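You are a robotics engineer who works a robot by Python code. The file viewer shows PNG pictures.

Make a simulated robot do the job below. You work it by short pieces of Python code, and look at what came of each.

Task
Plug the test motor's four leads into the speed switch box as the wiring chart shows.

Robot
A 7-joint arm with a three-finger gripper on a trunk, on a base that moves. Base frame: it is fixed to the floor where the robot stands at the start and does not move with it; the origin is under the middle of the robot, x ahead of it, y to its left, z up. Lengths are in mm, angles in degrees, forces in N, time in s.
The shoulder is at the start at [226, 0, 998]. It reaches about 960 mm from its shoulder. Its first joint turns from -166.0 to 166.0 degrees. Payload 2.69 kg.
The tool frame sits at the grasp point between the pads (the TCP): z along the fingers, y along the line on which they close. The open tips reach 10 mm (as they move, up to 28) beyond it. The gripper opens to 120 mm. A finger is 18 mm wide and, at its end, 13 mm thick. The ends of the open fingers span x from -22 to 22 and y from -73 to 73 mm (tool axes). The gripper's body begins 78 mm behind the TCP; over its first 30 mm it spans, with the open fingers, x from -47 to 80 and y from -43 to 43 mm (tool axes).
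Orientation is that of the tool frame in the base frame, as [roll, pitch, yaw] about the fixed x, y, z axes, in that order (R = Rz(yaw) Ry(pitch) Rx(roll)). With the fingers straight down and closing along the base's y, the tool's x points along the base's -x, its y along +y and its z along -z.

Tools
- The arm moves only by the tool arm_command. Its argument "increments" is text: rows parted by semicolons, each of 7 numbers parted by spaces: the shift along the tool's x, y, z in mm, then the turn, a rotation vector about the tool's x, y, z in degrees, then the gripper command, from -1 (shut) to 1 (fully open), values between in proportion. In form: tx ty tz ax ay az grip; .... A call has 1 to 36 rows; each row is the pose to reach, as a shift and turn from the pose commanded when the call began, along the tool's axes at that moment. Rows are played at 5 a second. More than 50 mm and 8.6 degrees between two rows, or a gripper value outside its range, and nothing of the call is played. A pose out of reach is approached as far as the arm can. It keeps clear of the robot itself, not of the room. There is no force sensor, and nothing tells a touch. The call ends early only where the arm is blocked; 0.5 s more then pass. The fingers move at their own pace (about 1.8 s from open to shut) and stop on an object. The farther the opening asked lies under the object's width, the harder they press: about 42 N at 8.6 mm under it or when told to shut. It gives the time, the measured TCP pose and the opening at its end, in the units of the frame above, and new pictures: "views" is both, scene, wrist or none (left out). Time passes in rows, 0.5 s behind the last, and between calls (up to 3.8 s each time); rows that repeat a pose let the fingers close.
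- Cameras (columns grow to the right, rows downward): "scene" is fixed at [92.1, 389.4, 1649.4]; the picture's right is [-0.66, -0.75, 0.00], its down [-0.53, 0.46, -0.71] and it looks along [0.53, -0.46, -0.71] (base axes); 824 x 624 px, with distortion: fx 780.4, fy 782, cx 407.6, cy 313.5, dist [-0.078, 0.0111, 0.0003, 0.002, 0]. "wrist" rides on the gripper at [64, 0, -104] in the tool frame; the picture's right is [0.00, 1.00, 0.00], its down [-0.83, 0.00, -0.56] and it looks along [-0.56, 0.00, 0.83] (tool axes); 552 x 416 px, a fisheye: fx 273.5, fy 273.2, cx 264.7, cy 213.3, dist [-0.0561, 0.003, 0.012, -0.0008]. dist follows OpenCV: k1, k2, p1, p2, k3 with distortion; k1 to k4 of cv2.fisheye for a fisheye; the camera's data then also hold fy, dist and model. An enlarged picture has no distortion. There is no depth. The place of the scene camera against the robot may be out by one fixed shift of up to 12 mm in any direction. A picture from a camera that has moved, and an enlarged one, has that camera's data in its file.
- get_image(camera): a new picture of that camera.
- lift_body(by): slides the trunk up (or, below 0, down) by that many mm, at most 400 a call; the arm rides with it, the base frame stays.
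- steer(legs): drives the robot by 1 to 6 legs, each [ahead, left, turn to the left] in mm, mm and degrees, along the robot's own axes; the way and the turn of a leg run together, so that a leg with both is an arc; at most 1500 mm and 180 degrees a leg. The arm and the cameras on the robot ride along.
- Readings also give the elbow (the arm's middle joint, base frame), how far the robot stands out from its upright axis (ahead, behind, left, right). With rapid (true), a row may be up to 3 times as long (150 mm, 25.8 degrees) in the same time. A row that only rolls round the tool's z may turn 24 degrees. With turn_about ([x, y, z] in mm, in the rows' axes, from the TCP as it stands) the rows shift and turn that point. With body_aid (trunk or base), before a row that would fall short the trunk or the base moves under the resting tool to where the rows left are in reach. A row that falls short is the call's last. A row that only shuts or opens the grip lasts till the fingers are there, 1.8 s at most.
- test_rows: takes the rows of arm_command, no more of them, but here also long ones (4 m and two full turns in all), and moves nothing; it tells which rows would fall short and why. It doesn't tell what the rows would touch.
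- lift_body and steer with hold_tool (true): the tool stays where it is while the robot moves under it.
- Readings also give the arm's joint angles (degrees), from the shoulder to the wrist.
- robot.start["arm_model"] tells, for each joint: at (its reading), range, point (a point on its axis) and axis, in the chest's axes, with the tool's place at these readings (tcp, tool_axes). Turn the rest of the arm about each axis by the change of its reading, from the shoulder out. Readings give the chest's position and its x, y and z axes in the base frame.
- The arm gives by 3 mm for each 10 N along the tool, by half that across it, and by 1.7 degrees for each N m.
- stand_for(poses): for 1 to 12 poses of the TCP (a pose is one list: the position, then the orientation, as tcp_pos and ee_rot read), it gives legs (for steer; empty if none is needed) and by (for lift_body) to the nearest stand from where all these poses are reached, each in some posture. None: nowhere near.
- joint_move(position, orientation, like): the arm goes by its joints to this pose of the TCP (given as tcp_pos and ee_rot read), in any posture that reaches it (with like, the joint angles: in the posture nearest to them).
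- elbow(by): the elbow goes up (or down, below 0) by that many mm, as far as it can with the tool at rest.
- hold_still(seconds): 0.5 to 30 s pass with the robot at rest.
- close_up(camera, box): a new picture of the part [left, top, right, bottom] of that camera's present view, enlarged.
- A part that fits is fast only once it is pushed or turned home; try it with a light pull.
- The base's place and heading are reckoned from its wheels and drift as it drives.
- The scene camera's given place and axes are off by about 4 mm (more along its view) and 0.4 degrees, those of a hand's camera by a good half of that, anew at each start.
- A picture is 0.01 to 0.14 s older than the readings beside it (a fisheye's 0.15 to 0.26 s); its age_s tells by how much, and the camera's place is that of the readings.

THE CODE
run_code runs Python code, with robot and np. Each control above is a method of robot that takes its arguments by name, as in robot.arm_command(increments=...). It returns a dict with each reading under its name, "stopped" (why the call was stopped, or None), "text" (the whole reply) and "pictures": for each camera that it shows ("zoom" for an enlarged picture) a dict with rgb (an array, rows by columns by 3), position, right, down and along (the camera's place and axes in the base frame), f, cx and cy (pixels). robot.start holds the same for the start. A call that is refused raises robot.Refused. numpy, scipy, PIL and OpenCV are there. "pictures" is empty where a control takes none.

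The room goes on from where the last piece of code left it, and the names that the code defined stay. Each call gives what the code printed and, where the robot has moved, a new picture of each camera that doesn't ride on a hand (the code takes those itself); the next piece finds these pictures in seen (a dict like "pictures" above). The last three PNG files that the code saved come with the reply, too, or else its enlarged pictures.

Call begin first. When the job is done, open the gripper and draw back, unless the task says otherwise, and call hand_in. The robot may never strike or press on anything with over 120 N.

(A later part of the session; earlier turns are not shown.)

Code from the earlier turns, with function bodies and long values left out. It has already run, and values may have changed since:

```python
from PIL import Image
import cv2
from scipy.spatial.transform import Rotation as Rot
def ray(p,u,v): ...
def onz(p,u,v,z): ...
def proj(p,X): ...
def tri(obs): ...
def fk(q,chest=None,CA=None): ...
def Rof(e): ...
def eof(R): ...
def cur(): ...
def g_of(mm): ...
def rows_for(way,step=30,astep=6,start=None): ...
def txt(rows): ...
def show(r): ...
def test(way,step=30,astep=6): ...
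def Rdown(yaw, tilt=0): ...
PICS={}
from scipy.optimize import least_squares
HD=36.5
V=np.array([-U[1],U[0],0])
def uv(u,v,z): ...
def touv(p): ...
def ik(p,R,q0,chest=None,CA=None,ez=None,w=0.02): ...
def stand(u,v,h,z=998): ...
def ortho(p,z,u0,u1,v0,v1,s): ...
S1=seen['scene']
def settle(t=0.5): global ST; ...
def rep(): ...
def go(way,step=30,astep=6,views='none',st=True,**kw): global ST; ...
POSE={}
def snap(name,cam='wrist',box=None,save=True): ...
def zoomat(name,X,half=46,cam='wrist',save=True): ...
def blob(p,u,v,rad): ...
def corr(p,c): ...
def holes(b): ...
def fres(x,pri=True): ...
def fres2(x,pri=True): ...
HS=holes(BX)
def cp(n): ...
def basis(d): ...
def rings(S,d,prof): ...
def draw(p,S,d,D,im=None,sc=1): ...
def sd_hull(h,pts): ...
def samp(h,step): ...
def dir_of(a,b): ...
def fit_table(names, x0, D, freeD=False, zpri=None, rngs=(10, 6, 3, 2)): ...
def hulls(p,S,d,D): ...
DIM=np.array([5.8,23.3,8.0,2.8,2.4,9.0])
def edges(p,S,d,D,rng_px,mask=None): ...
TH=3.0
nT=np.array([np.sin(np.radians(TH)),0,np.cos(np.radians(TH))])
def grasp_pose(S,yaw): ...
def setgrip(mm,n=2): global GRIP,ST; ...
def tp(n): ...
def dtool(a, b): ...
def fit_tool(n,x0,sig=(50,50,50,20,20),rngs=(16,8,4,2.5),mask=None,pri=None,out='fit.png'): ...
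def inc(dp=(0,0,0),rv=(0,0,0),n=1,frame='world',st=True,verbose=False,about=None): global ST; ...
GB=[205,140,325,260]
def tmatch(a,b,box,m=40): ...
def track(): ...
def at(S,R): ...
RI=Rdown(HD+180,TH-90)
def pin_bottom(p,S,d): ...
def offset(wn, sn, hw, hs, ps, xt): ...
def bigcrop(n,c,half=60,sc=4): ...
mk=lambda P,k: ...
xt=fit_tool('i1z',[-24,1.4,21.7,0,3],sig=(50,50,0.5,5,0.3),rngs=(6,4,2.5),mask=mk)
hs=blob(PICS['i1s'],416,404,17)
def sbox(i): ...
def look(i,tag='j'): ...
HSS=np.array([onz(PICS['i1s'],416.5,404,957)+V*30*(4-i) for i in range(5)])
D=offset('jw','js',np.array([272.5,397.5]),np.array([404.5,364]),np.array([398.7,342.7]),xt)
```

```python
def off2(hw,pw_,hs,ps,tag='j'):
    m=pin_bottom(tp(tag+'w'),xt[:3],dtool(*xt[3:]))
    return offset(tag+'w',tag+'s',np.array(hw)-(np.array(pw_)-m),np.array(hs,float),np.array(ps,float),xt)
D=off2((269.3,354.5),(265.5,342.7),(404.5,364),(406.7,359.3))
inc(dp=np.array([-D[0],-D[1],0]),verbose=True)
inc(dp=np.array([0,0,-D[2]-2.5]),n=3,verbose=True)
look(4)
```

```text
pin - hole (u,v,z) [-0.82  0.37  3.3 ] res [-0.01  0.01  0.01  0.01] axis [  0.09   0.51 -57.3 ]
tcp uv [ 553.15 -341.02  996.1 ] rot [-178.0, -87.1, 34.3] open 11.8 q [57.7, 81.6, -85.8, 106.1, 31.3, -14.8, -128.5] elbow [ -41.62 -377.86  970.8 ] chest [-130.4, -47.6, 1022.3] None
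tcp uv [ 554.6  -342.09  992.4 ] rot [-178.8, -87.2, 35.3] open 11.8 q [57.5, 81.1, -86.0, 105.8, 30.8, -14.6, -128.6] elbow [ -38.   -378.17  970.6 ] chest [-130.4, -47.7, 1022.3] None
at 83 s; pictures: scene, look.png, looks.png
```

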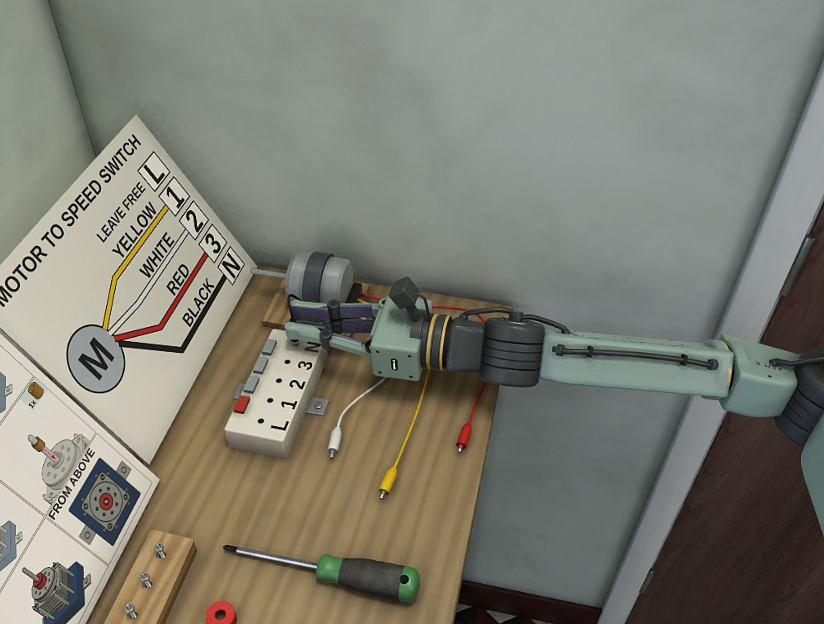

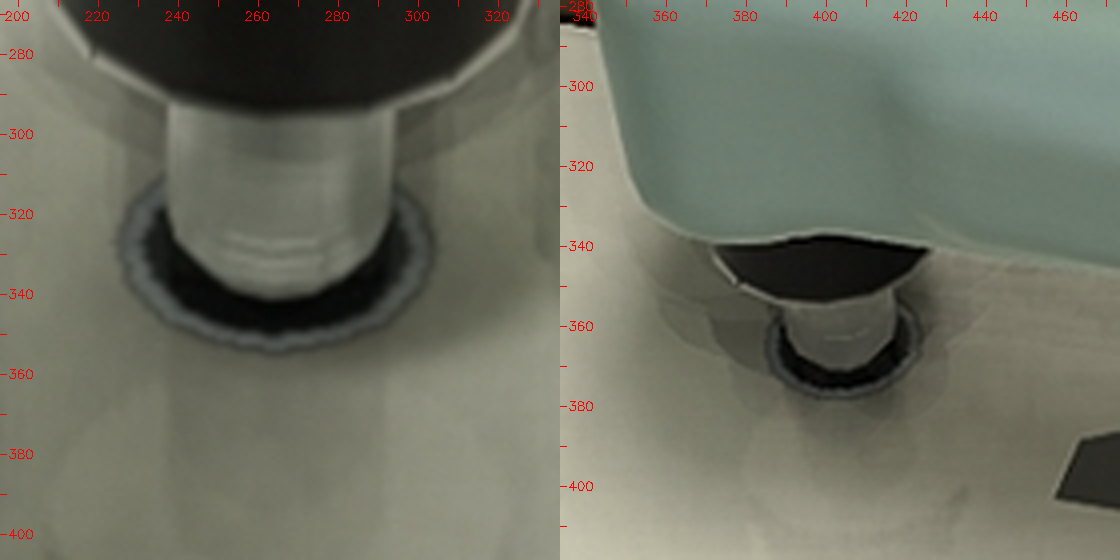

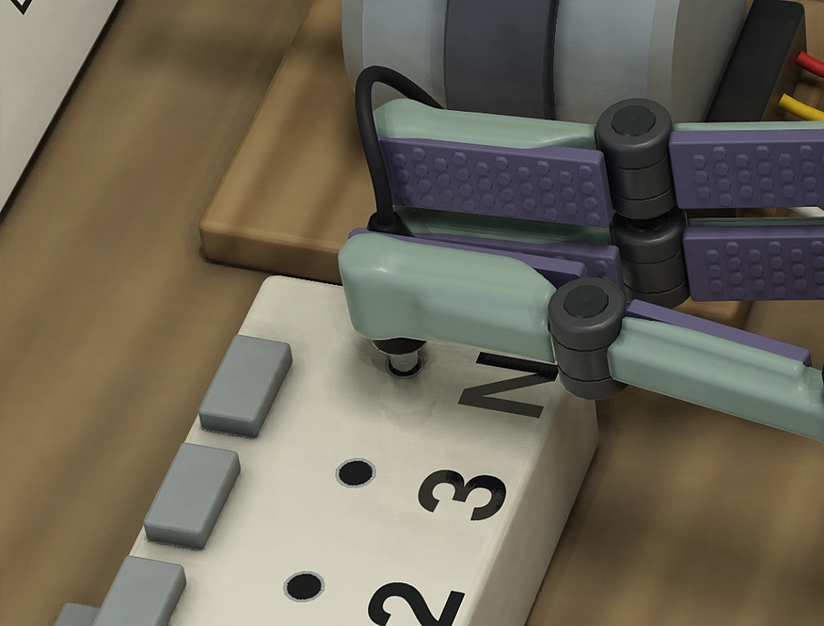

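```python
def push(i,dz,n,ref,tb=(555,285,635,395),duv=(0,0)):
    ims=[]
    for k in range(n):
        inc(dp=[duv[0],duv[1],-dz],verbose=True);look(i)
        s=PICS['js'];ds=tmatch(ref['rgb'],s['rgb'],tb,m=60)
        F=HSS[i]+uv(-3,18,28);J=np.stack([proj(s,F+uv(*e))[0]-proj(s,F)[0] for e in np.eye(3)],1)
        print('   finger moved (u,z)',np.linalg.solve(J[:,[0,2]],ds))
        ims.append(np.array(Image.open('look.png').resize((840,420))))
    Image.fromarray(np.vstack(ims)).save('push.png')
refN=PICS['js']
push(4,2,2,refN,tb=(330,245,450,335))
```

```text
tcp uv [ 553.5  -342.39  991.8 ] rot [-178.7, -87.4, 35.0] open 11.8 q [57.5, 80.6, -86.0, 105.8, 30.4, -14.5, -128.7] elbow [ -39.69 -375.92  964.8 ] chest [-130.6, -47.7, 1022.3] None
   finger moved (u,z) [-0.09 -0.37]
tcp uv [ 552.87 -340.56  988.2 ] rot [-178.5, -87.6, 34.9] open 11.8 q [57.5, 80.0, -86.0, 105.7, 29.9, -14.4, -128.8] elbow [ -39.55 -375.9   962.  ] chest [-130.7, -47.7, 1022.4] None
   finger moved (u,z) [-0.35 -2.75]
at 85 s; pictures: scene, look.png, looks.png, push.png
```

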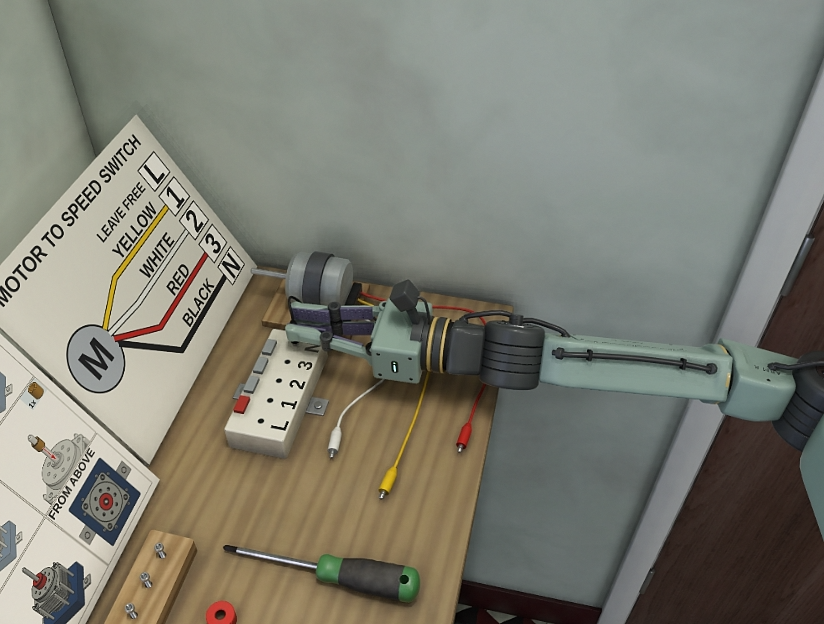

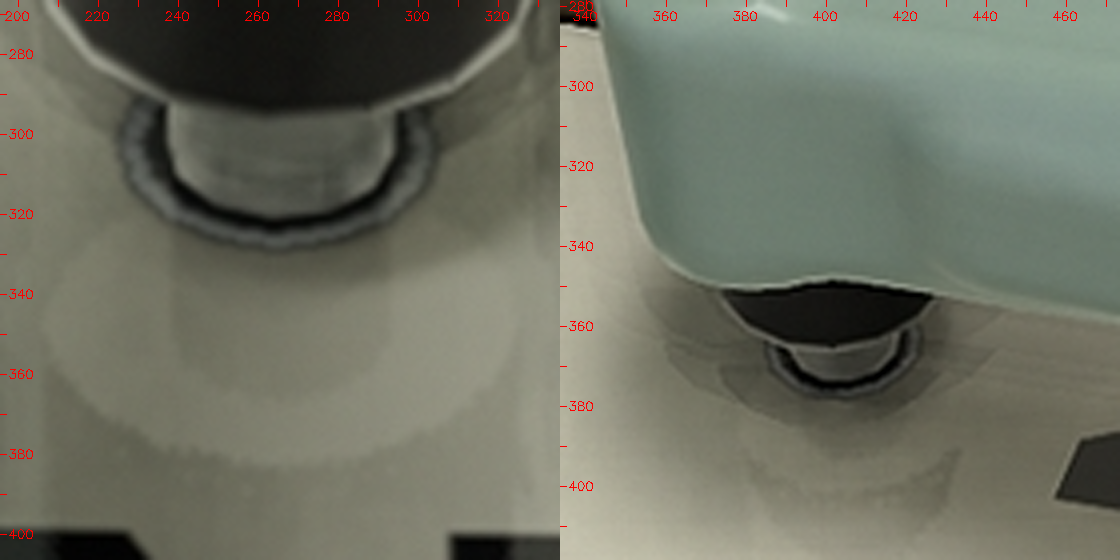

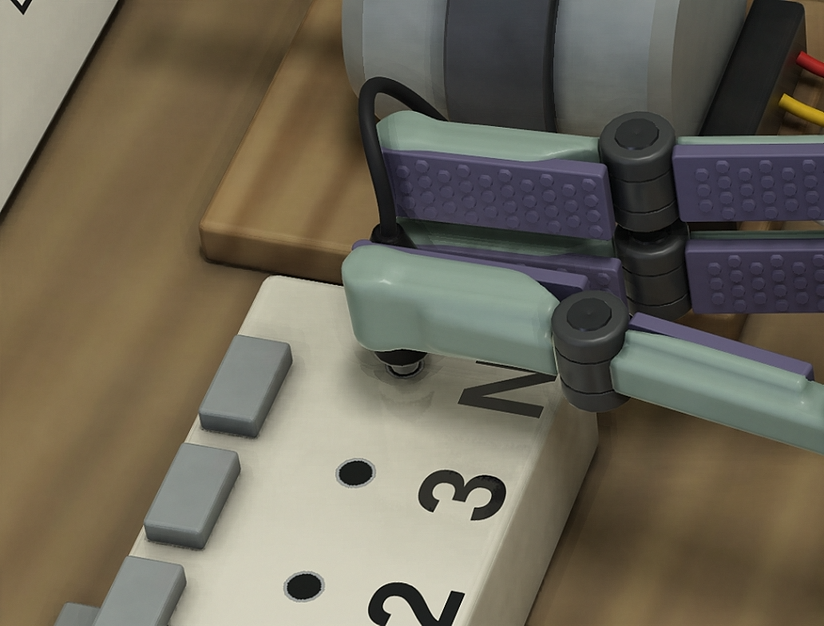

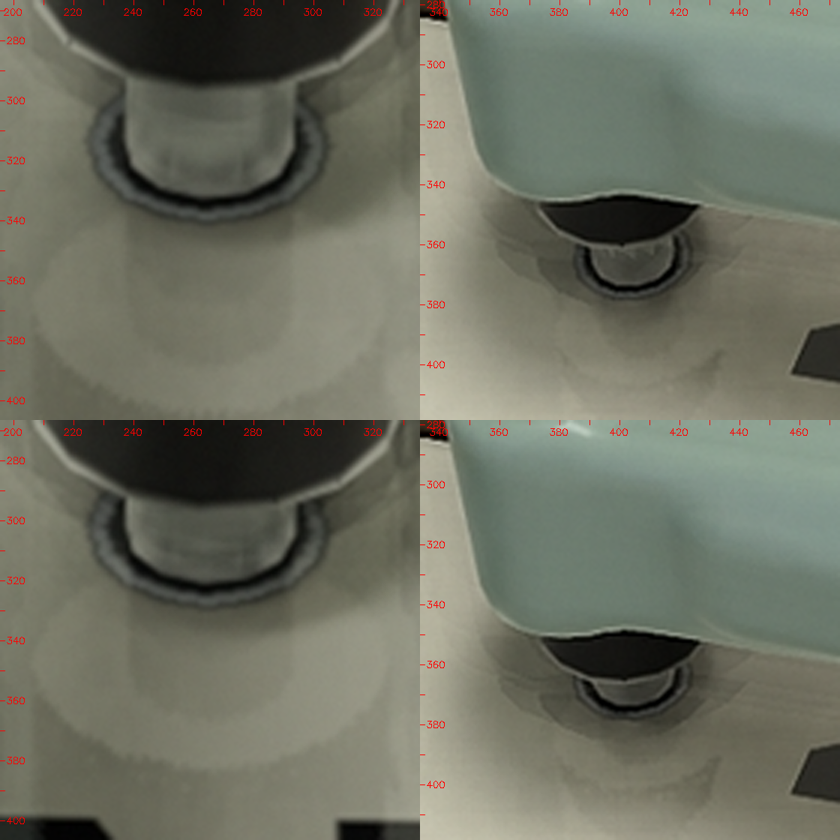

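```python
push(4,2,3,refN,tb=(330,245,450,335))
```

```text
tcp uv [ 552.84 -342.78  987.4 ] rot [-179.6, -87.8, 36.1] open 11.8 q [57.6, 79.6, -85.9, 105.7, 29.6, -14.3, -128.9] elbow [ -39.93 -376.75  961.6 ] chest [-130.8, -47.7, 1022.4] None
   finger moved (u,z) [-0.5 -3.8]
tcp uv [ 552.94 -341.98  987.5 ] rot [178.6, -87.9, 37.8] open 11.8 q [57.6, 79.4, -85.9, 105.7, 29.3, -14.2, -129.0] elbow [ -40.54 -377.91  961.4 ] chest [-130.9, -47.7, 1022.4] None
   finger moved (u,z) [-0.61 -4.37]
tcp uv [ 552.82 -341.64  985.7 ] rot [179.0, -87.8, 37.4] open 11.8 q [57.6, 79.1, -86.1, 105.7, 29.1, -14.1, -129.0] elbow [ -39.74 -375.64  956.8 ] chest [-130.9, -47.7, 1022.4] None
   finger moved (u,z) [-1.02 -7.37]
at 88 s; pictures: scene, look.png, looks.png, push.png
```

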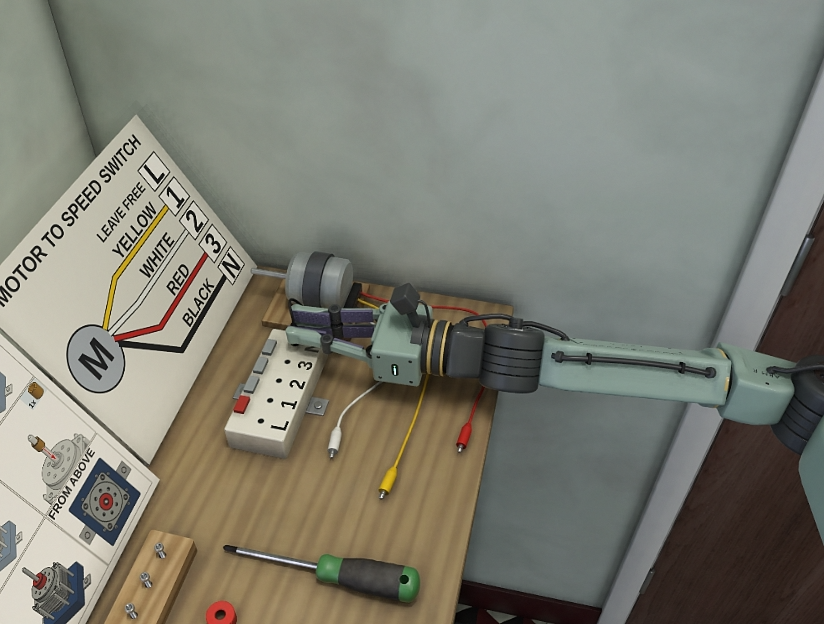

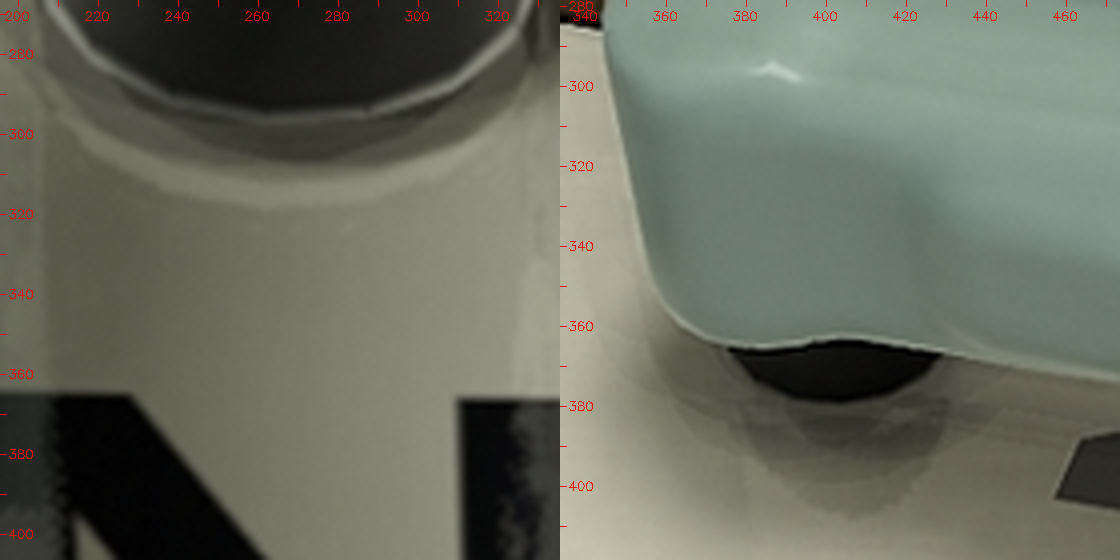

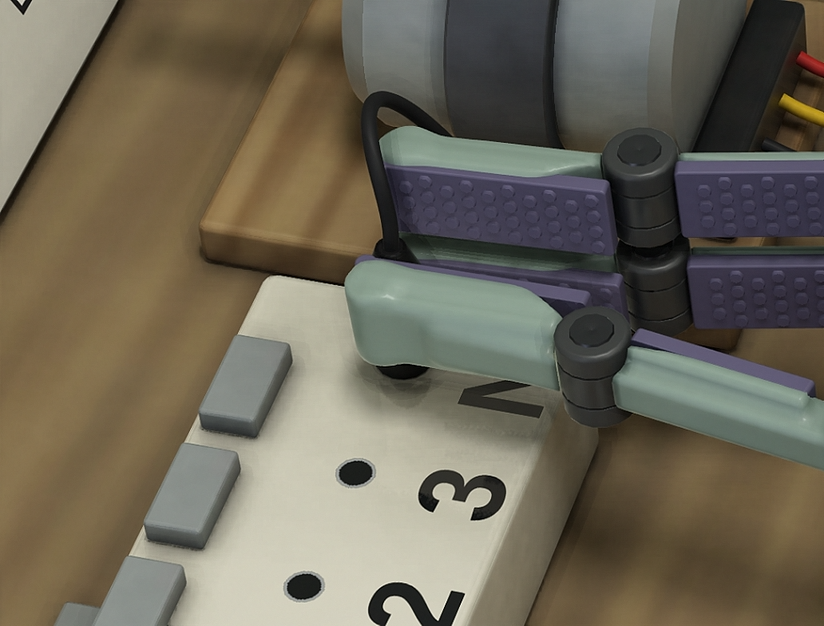

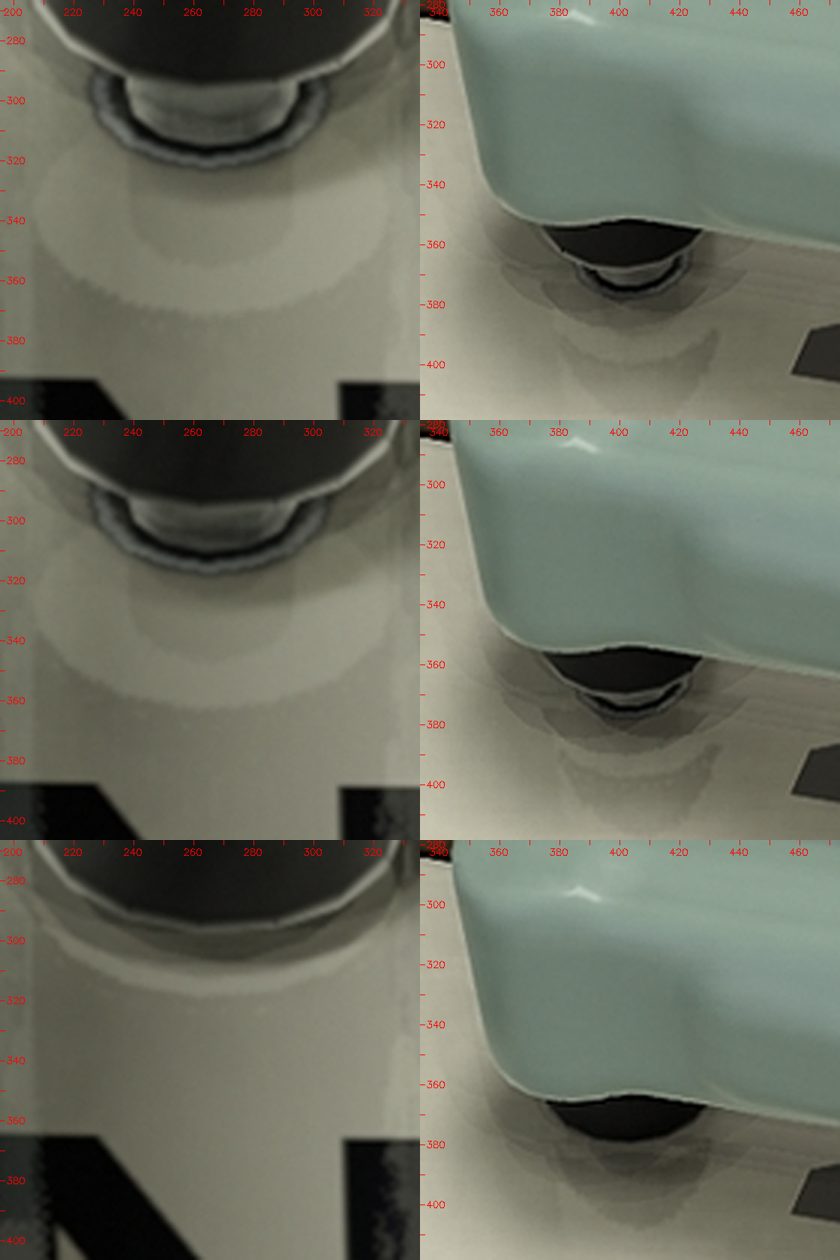

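```python
push(4,1.5,2,refN,tb=(330,245,450,335));snap('jf',box=[190,150,350,310])
```

```text
tcp uv [ 553.41 -340.83  983.9 ] rot [178.9, -87.7, 37.4] open 11.8 q [57.6, 78.9, -86.1, 105.7, 28.9, -14.1, -129.0] elbow [ -39.81 -373.22  958.7 ] chest [-130.9, -47.7, 1022.4] None
   finger moved (u,z) [-2.03 -9.35]
tcp uv [ 553.33 -340.77  983.8 ] rot [178.0, -87.8, 38.3] open 11.8 q [57.6, 78.8, -86.1, 105.7, 28.8, -14.1, -129.1] elbow [ -39.39 -373.16  955.4 ] chest [-130.9, -47.7, 1022.4] None
   finger moved (u,z) [-2.03 -9.44]
at 90 s; pictures: scene, looks.png, push.png, jf.png
```

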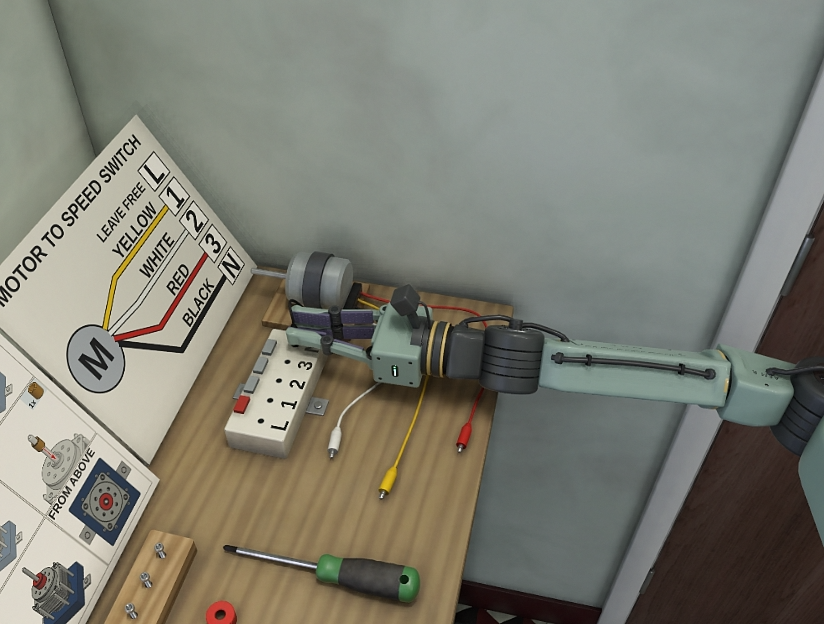

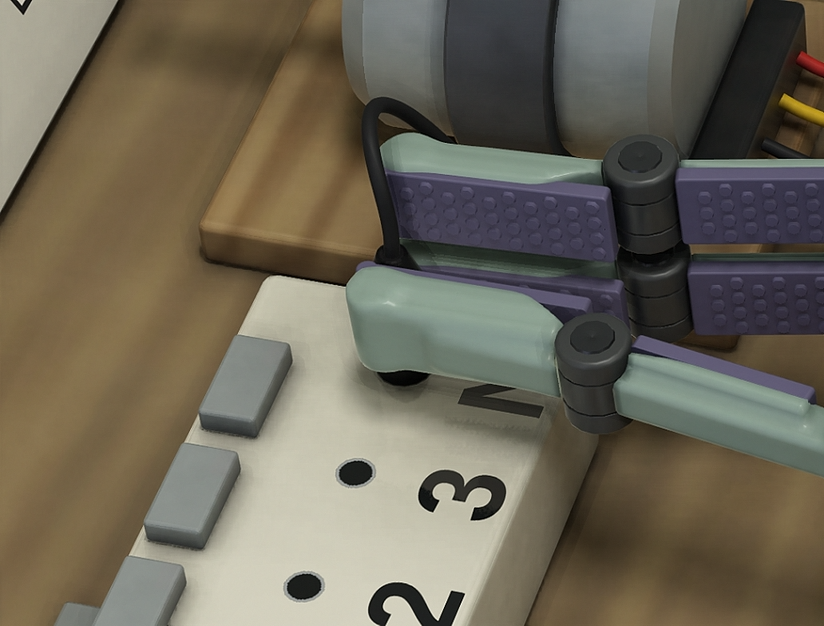

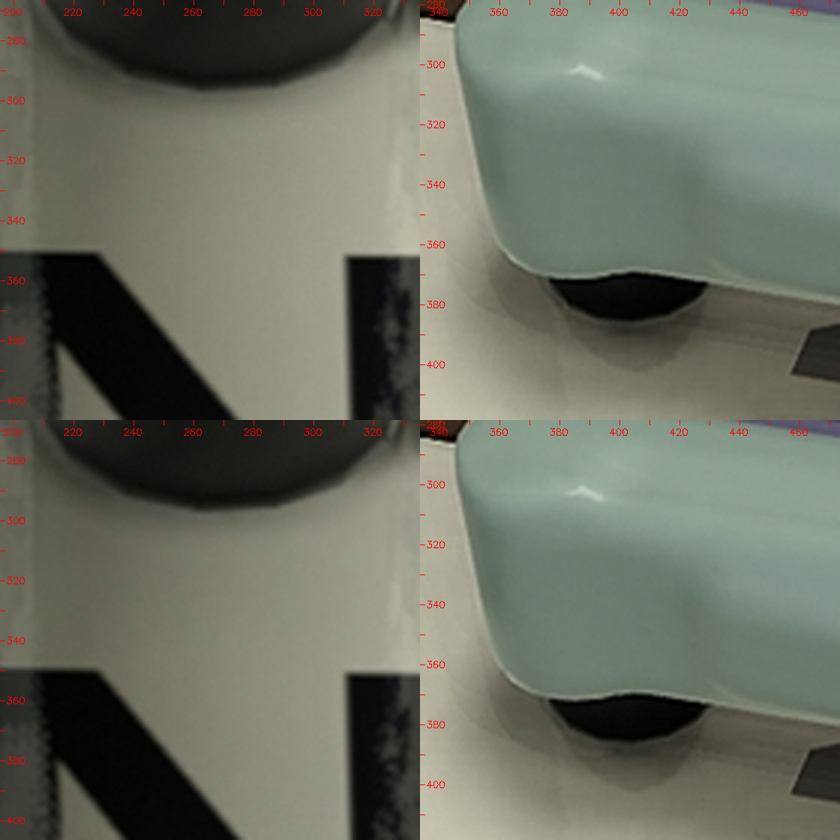

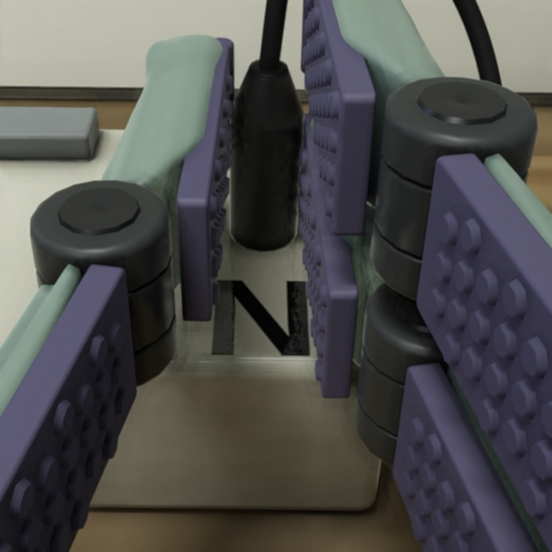

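```python
refH=PICS['js'];refHw=PICS['jw']
push(4,-3.0,2,refH,tb=(330,280,450,365))
print(tmatch(refHw['rgb'],PICS['jw']['rgb'],(215,335,320,420)))
push(4,-1.0,1,refH,tb=(330,280,450,365))
print(tmatch(refHw['rgb'],PICS['jw']['rgb'],(215,335,320,420)))
```

```text
tcp uv [ 553.55 -340.81  983.9 ] rot [-179.6, -87.5, 36.0] open 11.8 q [57.6, 79.4, -86.3, 105.7, 29.3, -14.2, -128.8] elbow [ -41.19 -379.29  959.6 ] chest [-130.6, -47.7, 1022.3] None
   finger moved (u,z) [0.2 0. ]
tcp uv [ 553.71 -340.93  984.1 ] rot [-177.1, -87.1, 33.6] open 11.8 q [57.6, 80.0, -86.4, 105.8, 29.7, -14.3, -128.6] elbow [ -44.23 -376.17  962.8 ] chest [-130.2, -47.5, 1022.2] None
   finger moved (u,z) [0.33 0.05]
[-0.11  1.88]
tcp uv [ 553.93 -340.97  984.3 ] rot [-177.3, -86.8, 33.9] open 11.8 q [57.6, 80.6, -86.6, 105.8, 30.1, -14.4, -128.4] elbow [ -44.57 -379.16  966.  ] chest [-130.0, -47.6, 1022.2] None
   finger moved (u,z) [0.64 0.06]
[-0.68  3.04]
at 93 s; pictures: scene, look.png, looks.png, push.png
```

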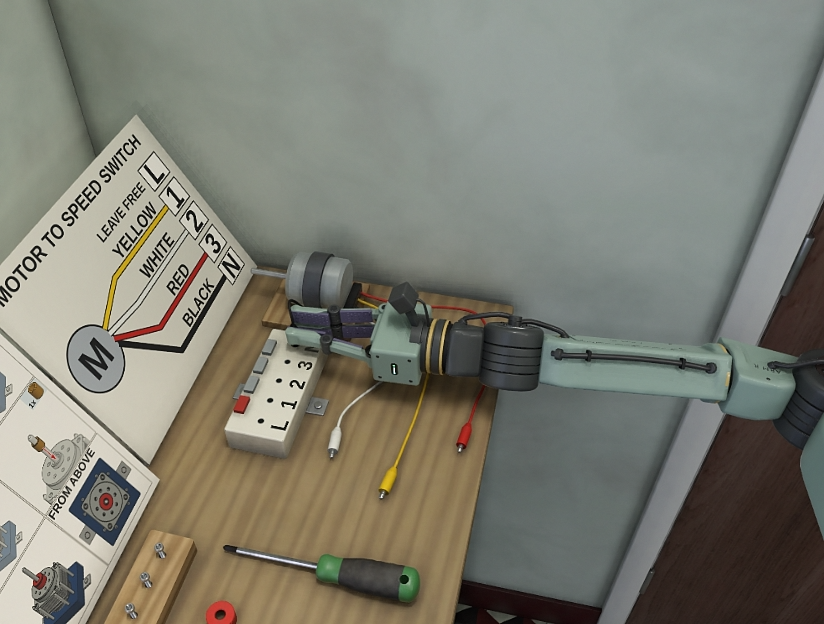

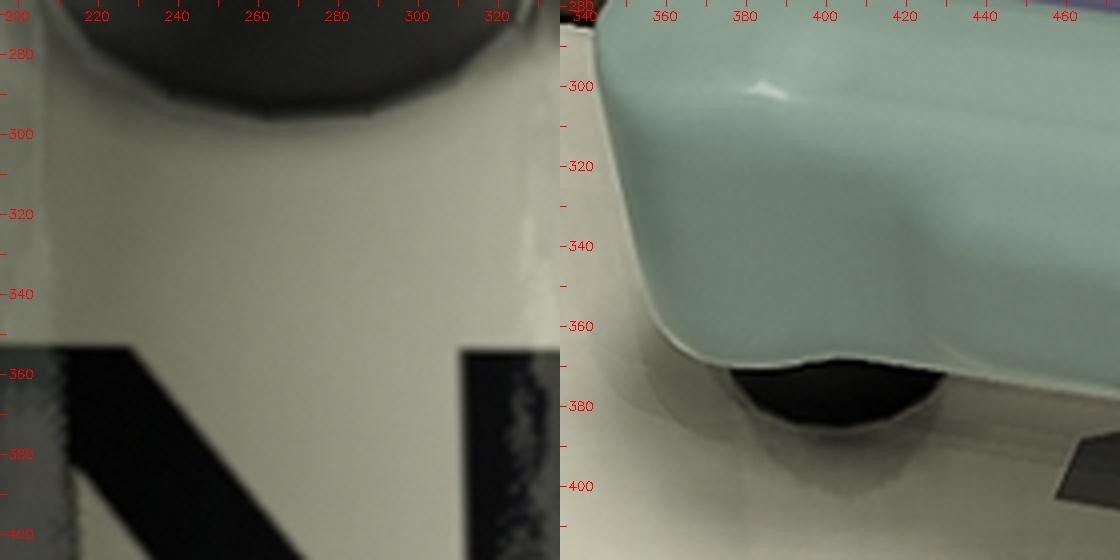

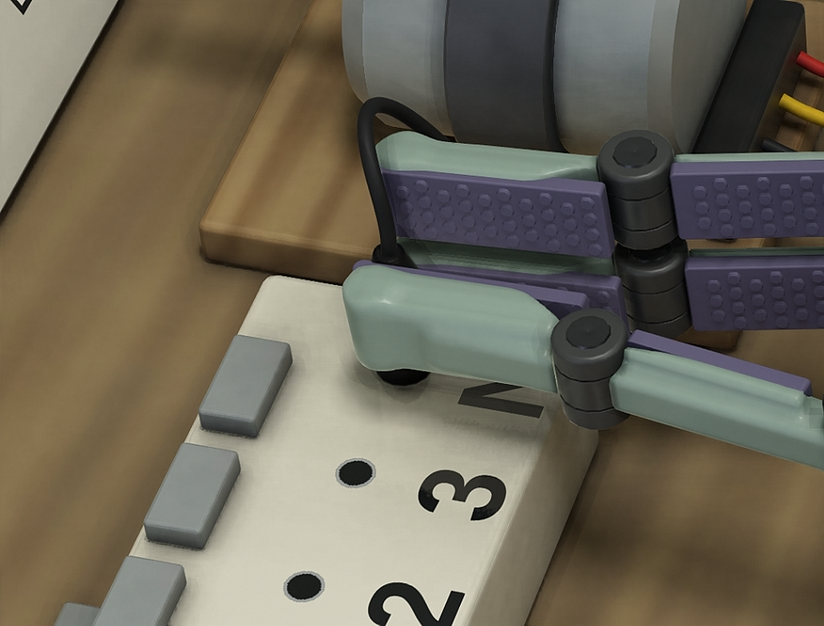

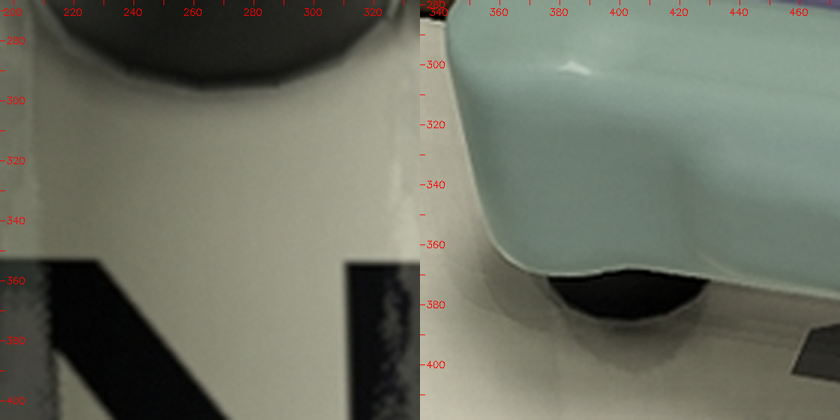

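```python
inc(dp=[0,0,-1.3],verbose=True)
setgrip(20,3)
inc(dp=[-18,0,2],n=4,verbose=True)
snap('r1');snap('r1s',cam='scene',box=[230,250,430,400])
```

```text
tcp uv [ 553.91 -340.83  984.2 ] rot [-179.0, -86.8, 35.3] open 11.8 q [57.6, 80.2, -86.4, 105.9, 29.8, -14.6, -128.5] elbow [ -39.82 -375.58  960.3 ] chest [-130.0, -47.7, 1022.2] None
tcp uv [ 552.45 -341.12  985.2 ] rot [-179.3, -86.9, 35.7] open 19.6 q [57.7, 80.3, -86.5, 106.0, 29.8, -14.7, -128.5] elbow [ -38.66 -374.7   962.5 ] chest [-130.4, -47.6, 1022.3] None
tcp uv [ 534.84 -342.89  985.6 ] rot [-179.3, -86.9, 35.7] open 19.6 q [60.5, 80.6, -86.9, 108.7, 29.9, -14.6, -128.1] elbow [ -58.82 -375.71  965.4 ] chest [-130.4, -47.6, 1022.3] None
at 97 s; pictures: scene, r1.png, r1s.png
```

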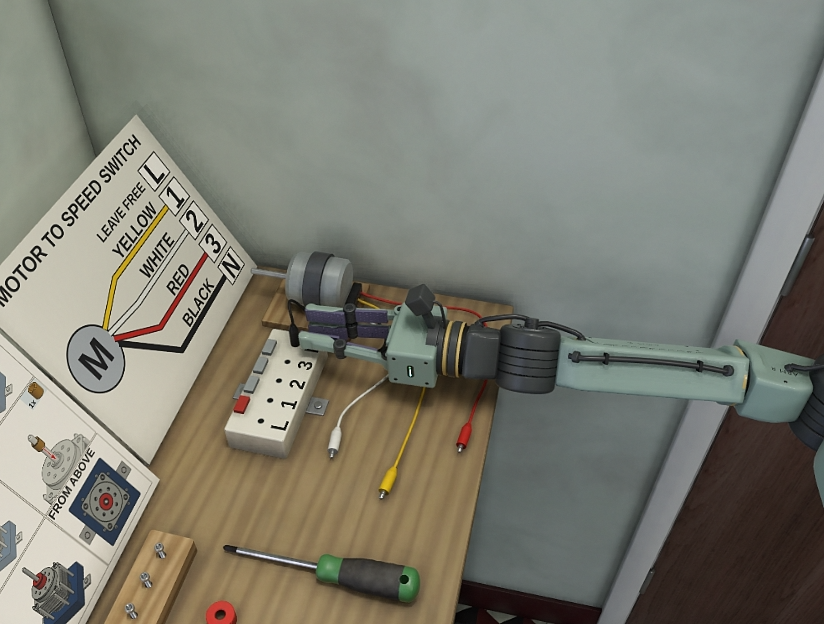

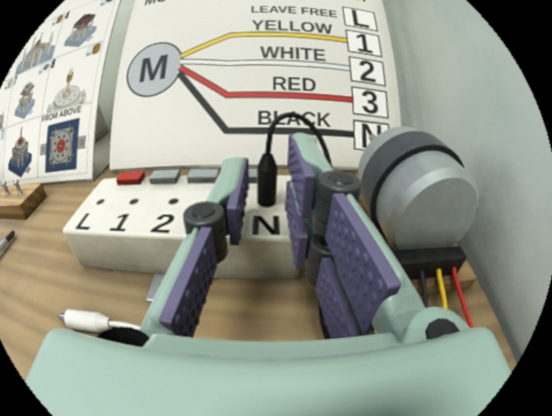

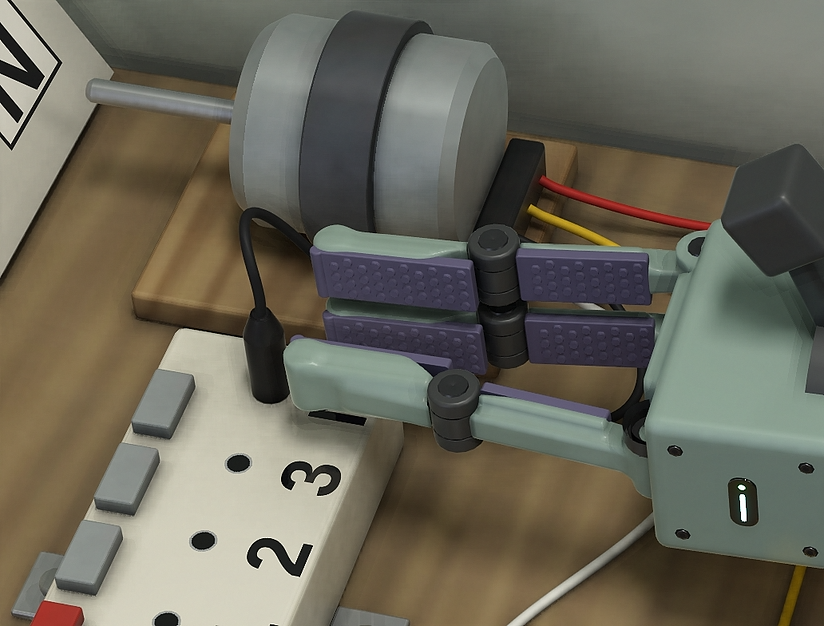

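```python
P,R=cur()
go([(P+uv(-12,4,20),R),(uv(495,-310,1035),RI),(uv(440,-280,1035),Rdown(HD+140,-45))],step=25,astep=6)
GRIP=g_of(22)
go([(uv(358,-280,1000),Rdown(HD+85,TH))],step=25,astep=6)
snap('e1');snap('e1z',box=[205,90,325,210]);snap('e1s',cam='scene',box=[230,240,530,480])
```

```text
tcp uv [ 440.42 -277.   1034.7 ] rot [179.9, -45.3, -3.1] open 19.6 q [49.5, 108.1, -71.9, 117.7, 70.7, -85.0, -104.6] elbow [   5.61 -357.07 1145.  ] chest [-130.0, -48.5, 1022.6] None
tcp uv [ 357.66 -280.08  999.3 ] rot [179.9, 3.4, -58.8] open 21.6 q [48.0, 105.5, -72.6, 95.8, 111.1, -103.8, -67.6] elbow [  16.28 -358.62 1129.  ] chest [-130.5, -47.9, 1024.2] None
at 104 s; pictures: scene, e1.png, e1z.png, e1s.png
```

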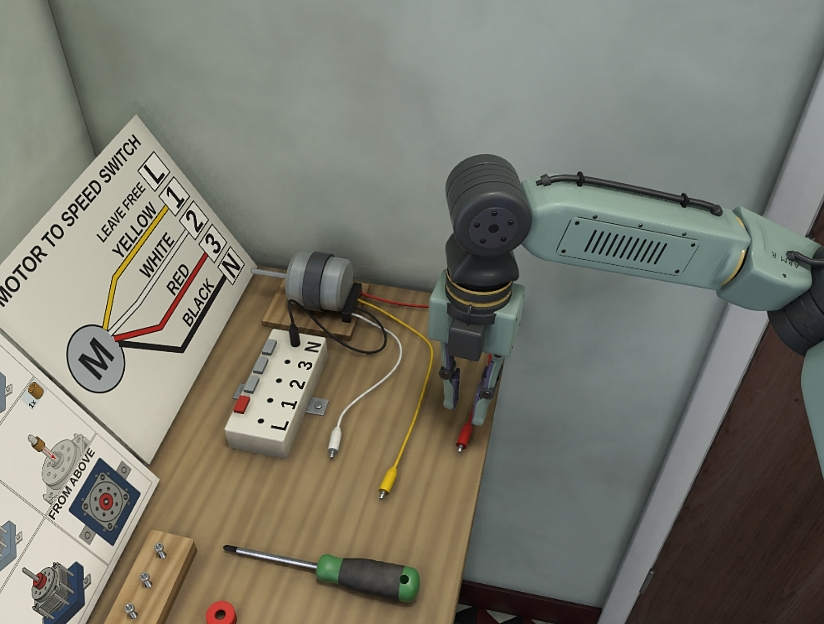

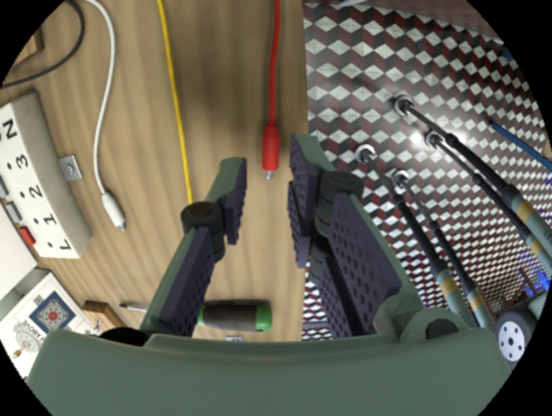

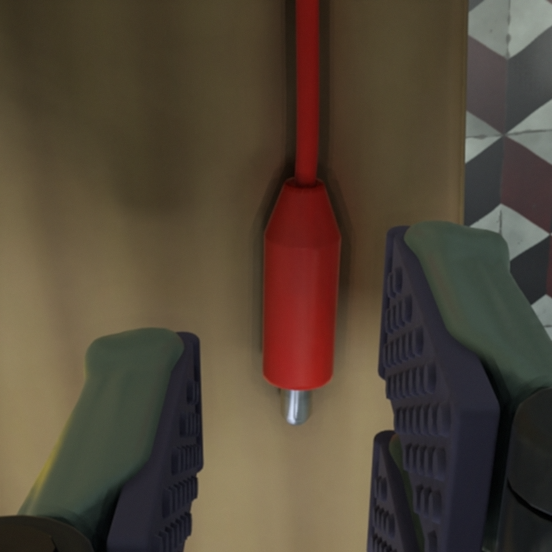

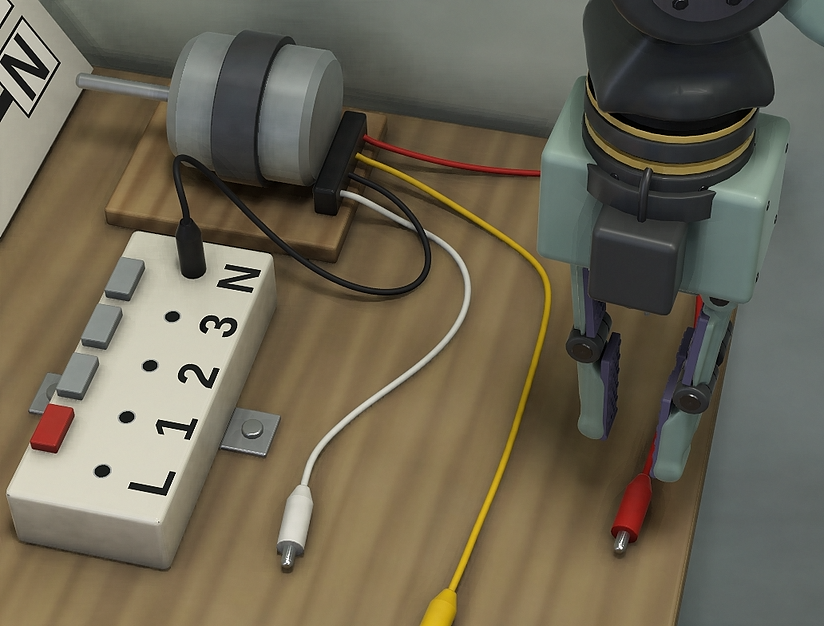

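```python
GOAL=np.array([-24.0,1.2,21.5]);GYAW=-0.9
def align(x,hover,n=2):
    # x: plug in tool frame; move so that it lies at GOAL + hover*nT, and level the tool
    P,R=cur();Sw=P+R@x[:3];dw=R@dtool(x[3]-GYAW,x[4])
    R2=Rdown(np.degrees(np.arctan2(dw[1],dw[0])),TH)
    P2=Sw-R2@(GOAL+hover*nT)
    rv=np.degrees(Rot.from_matrix(R.T@R2).as_rotvec());dp=R.T@(P2-P)
    print('move',dp,rv,'shoulder',touv(Sw))
    n=max(n,int(np.linalg.norm(dp)/8)+1,int(np.linalg.norm(rv)/4)+1)
    inc(dp=dp,rv=rv,n=n,frame='tool',verbose=True)
    return np.r_[GOAL+hover*nT,GYAW,TH]
def guess(n,u,v,yaw=0):
    P,R=POSE[n];return np.r_[R.T@(onz(cp(n),u,v,928.5)-P),yaw,TH]
x=fit_tool('e1z',guess('e1z',298,376),sig=(50,50,50,20,0.3))
x=align(x,14)
snap('g2',box=GB,save=False);x=fit_tool('g2',x,sig=(50,50,50,20,0.3))
```

```text
e1z fit [-14.77   3.59  69.31  -0.98   3.06] d,h 18.38 68.44 sd [0.18 0.05 0.41 0.15 0.3 ] n 156 med 0.28
move [ 8.25  2.48 33.66] [0.1  0.4  0.08] shoulder [ 355.71 -260.96  931.  ]
tcp uv [ 354.27 -286.16  965.9 ] rot [-179.8, 2.9, -58.8] open 21.6 q [49.7, 103.2, -75.0, 99.0, 108.4, -101.2, -67.6] elbow [   6.5  -365.45 1115.2 ] chest [-130.5, -47.9, 1024.5] None
g2 fit [-23.09  -0.2   38.11  -0.93   2.93] d,h 25.05 36.85 sd [0.17 0.03 0.28 0.12 0.29] n 179 med 0.29
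at 106 s; pictures: scene, fit.png
```

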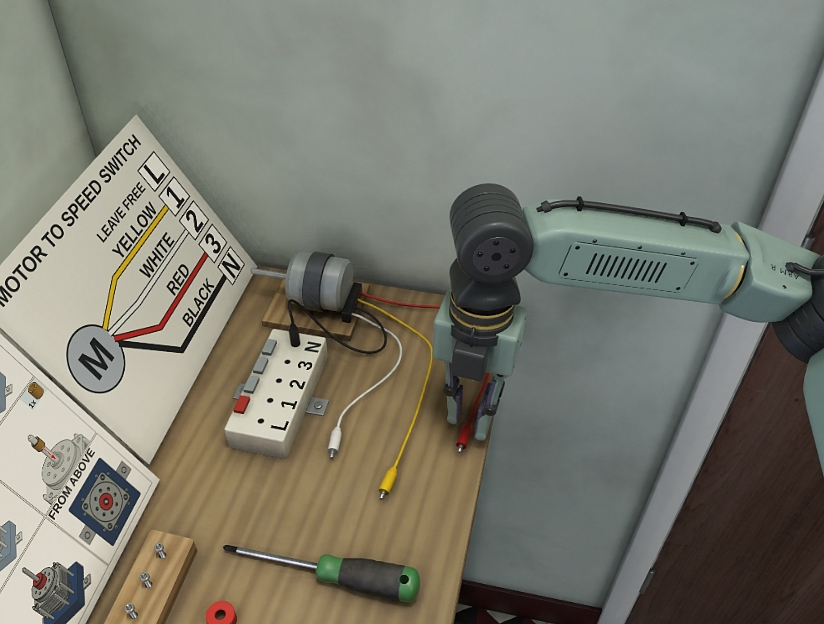

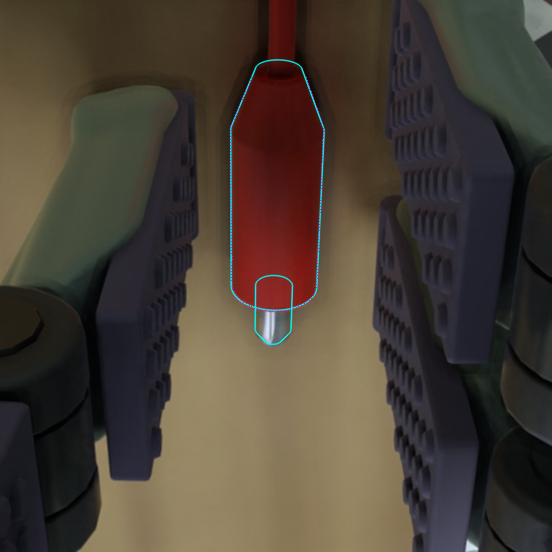

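```python
x=align(x,3,n=3)
snap('g2',box=GB,save=False);x=fit_tool('g2',x,sig=(50,50,50,20,0.3),rngs=(12,6,4,2.5))
x=align(x,0.2,n=2)
snap('g2',box=GB,save=False);x=fit_tool('g2',x,sig=(50,50,50,20,0.3),rngs=(12,6,4,2.5))
snap('g1s',cam='scene',box=[400,370,540,480])
```

```text
move [ 0.8  -1.47 13.66] [-0.2  -0.1   0.04] shoulder [ 356.92 -261.31  929.01]
tcp uv [ 357.41 -286.12  953.6 ] rot [-179.8, 2.9, -58.8] open 21.6 q [49.3, 102.1, -76.0, 99.4, 107.1, -100.4, -67.3] elbow [  10.59 -366.98 1110.  ] chest [-130.5, -47.9, 1024.5] None
g2 fit [-16.58   2.33  14.45  -0.89   3.05] d,h 17.32 13.56 sd [0.12 0.03 0.22 0.1  0.28] n 175 med 0.33
move [ 7.44  1.05 -7.21] [-0.2 -0.1  0. ] shoulder [ 356.74 -268.69  940.  ]
tcp uv [ 354.01 -295.42  959.7 ] rot [179.6, 3.0, -58.9] open 21.6 q [49.4, 102.3, -75.5, 97.8, 107.5, -101.5, -68.7] elbow [  10.95 -367.5  1109.8 ] chest [-130.5, -47.9, 1024.5] None
g2 fit [-31.07   2.01  32.75  -0.87   2.96] d,h 32.75 31.08 sd [0.19 0.03 0.28 0.12 0.28] n 174 med 0.25
at 108 s; pictures: scene, fit.png, g1s.png
```

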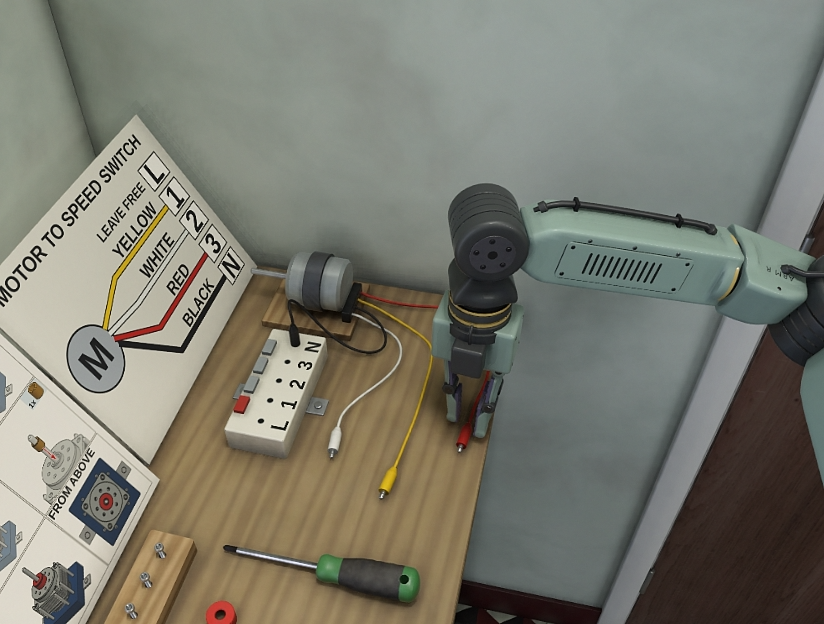

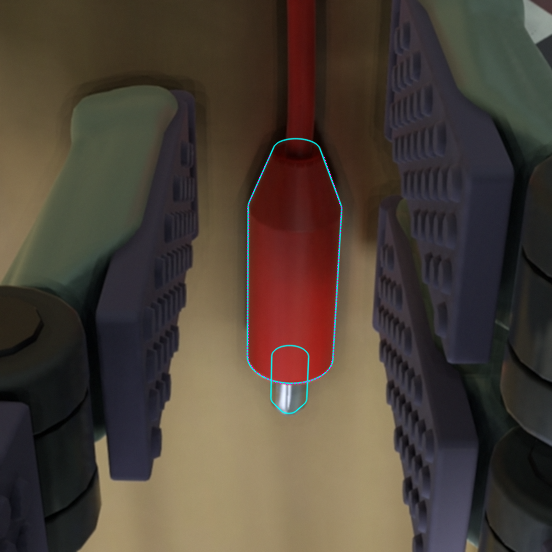

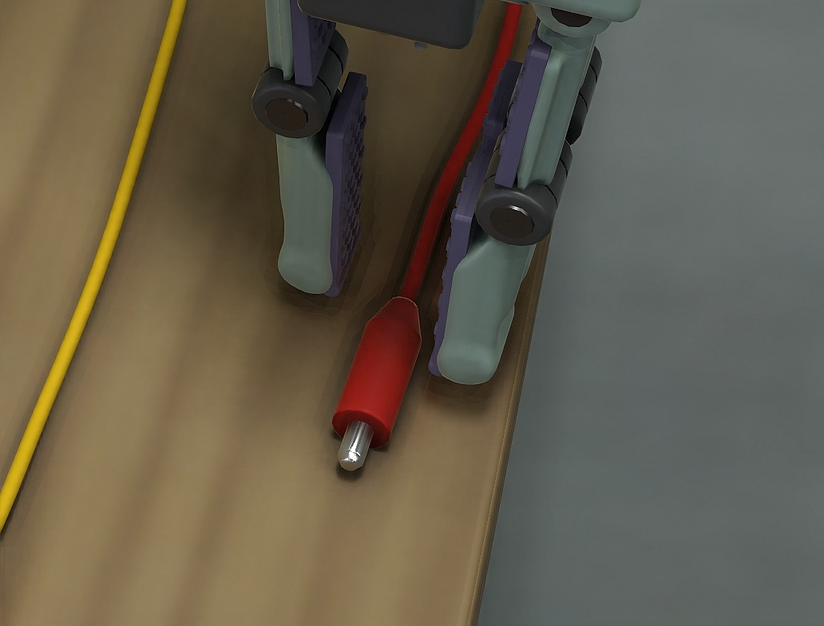

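```python
def fit_g(x,rngs=(8,5,3,2.5)):
    snap('g2',box=GB,save=False);P,R=cur();h=P[2]-928.9
    x=x.copy();c=tp('g2')['position'];r=x[:3]-c;x[:3]=c+r*(h-c@nT)/(r@nT);x[4]=TH
    y=fit_tool('g2',x,sig=(50,50,0.3,20,0.3),rngs=rngs)
    y=fit_tool('g2',y,sig=(50,50,50,20,0.3),rngs=(2.5,2.5))
    print('h by reading',round(h,2))
    assert abs(y[:3]@nT-h)<2.5
    r=y[:3]-c;y[:3]=c+r*((h+y[:3]@nT)/2-c@nT)/(r@nT)
    return y
x=align(x,3,n=3);x=fit_g(x)
x=align(x,0.2,n=2);x=fit_g(x)
snap('g1s',cam='scene',box=[400,370,540,480])
```

```text
move [-7.23  0.96  8.25] [ 0.4   0.   -0.05] shoulder [ 354.86 -262.61  928.64]
tcp uv [ 354.38 -287.36  950.  ] rot [-179.9, 3.3, -58.8] open 21.6 q [49.7, 101.3, -75.8, 99.8, 106.8, -100.4, -67.4] elbow [   9.02 -368.43 1102.  ] chest [-130.5, -47.9, 1024.5] None
g2 fit [-24.34   1.17  22.54  -1.03   2.93] d,h 25.48 21.24 sd [0.13 0.03 0.19 0.11 0.28] n 190 med 0.29
g2 fit [-24.62   1.2   22.93  -0.91   2.9 ] d,h 25.78 21.61 sd [0.17 0.03 0.24 0.11 0.28] n 189 med 0.24
h by reading 21.1
move [-0.56 -0.04  0.84] [-0.1   0.3   0.01] shoulder [ 355.6  -261.66  928.78]
tcp uv [ 353.32 -287.44  949.8 ] rot [179.8, 2.5, -58.9] open 21.6 q [49.6, 101.6, -75.9, 100.0, 106.6, -100.7, -67.2] elbow [   7.11 -367.14 1103.6 ] chest [-130.5, -47.9, 1024.5] None
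g2 fit [-24.91   0.08  22.39  -0.92   2.88] d,h 26.05 21.06 sd [0.14 0.03 0.19 0.11 0.28] n 190 med 0.25
g2 fit [-25.13   0.1   22.69  -0.83   2.77] d,h 26.29 21.34 sd [0.17 0.03 0.24 0.11 0.28] n 190 med 0.24
h by reading 20.9
at 111 s; pictures: scene, fit.png, g1s.png
```

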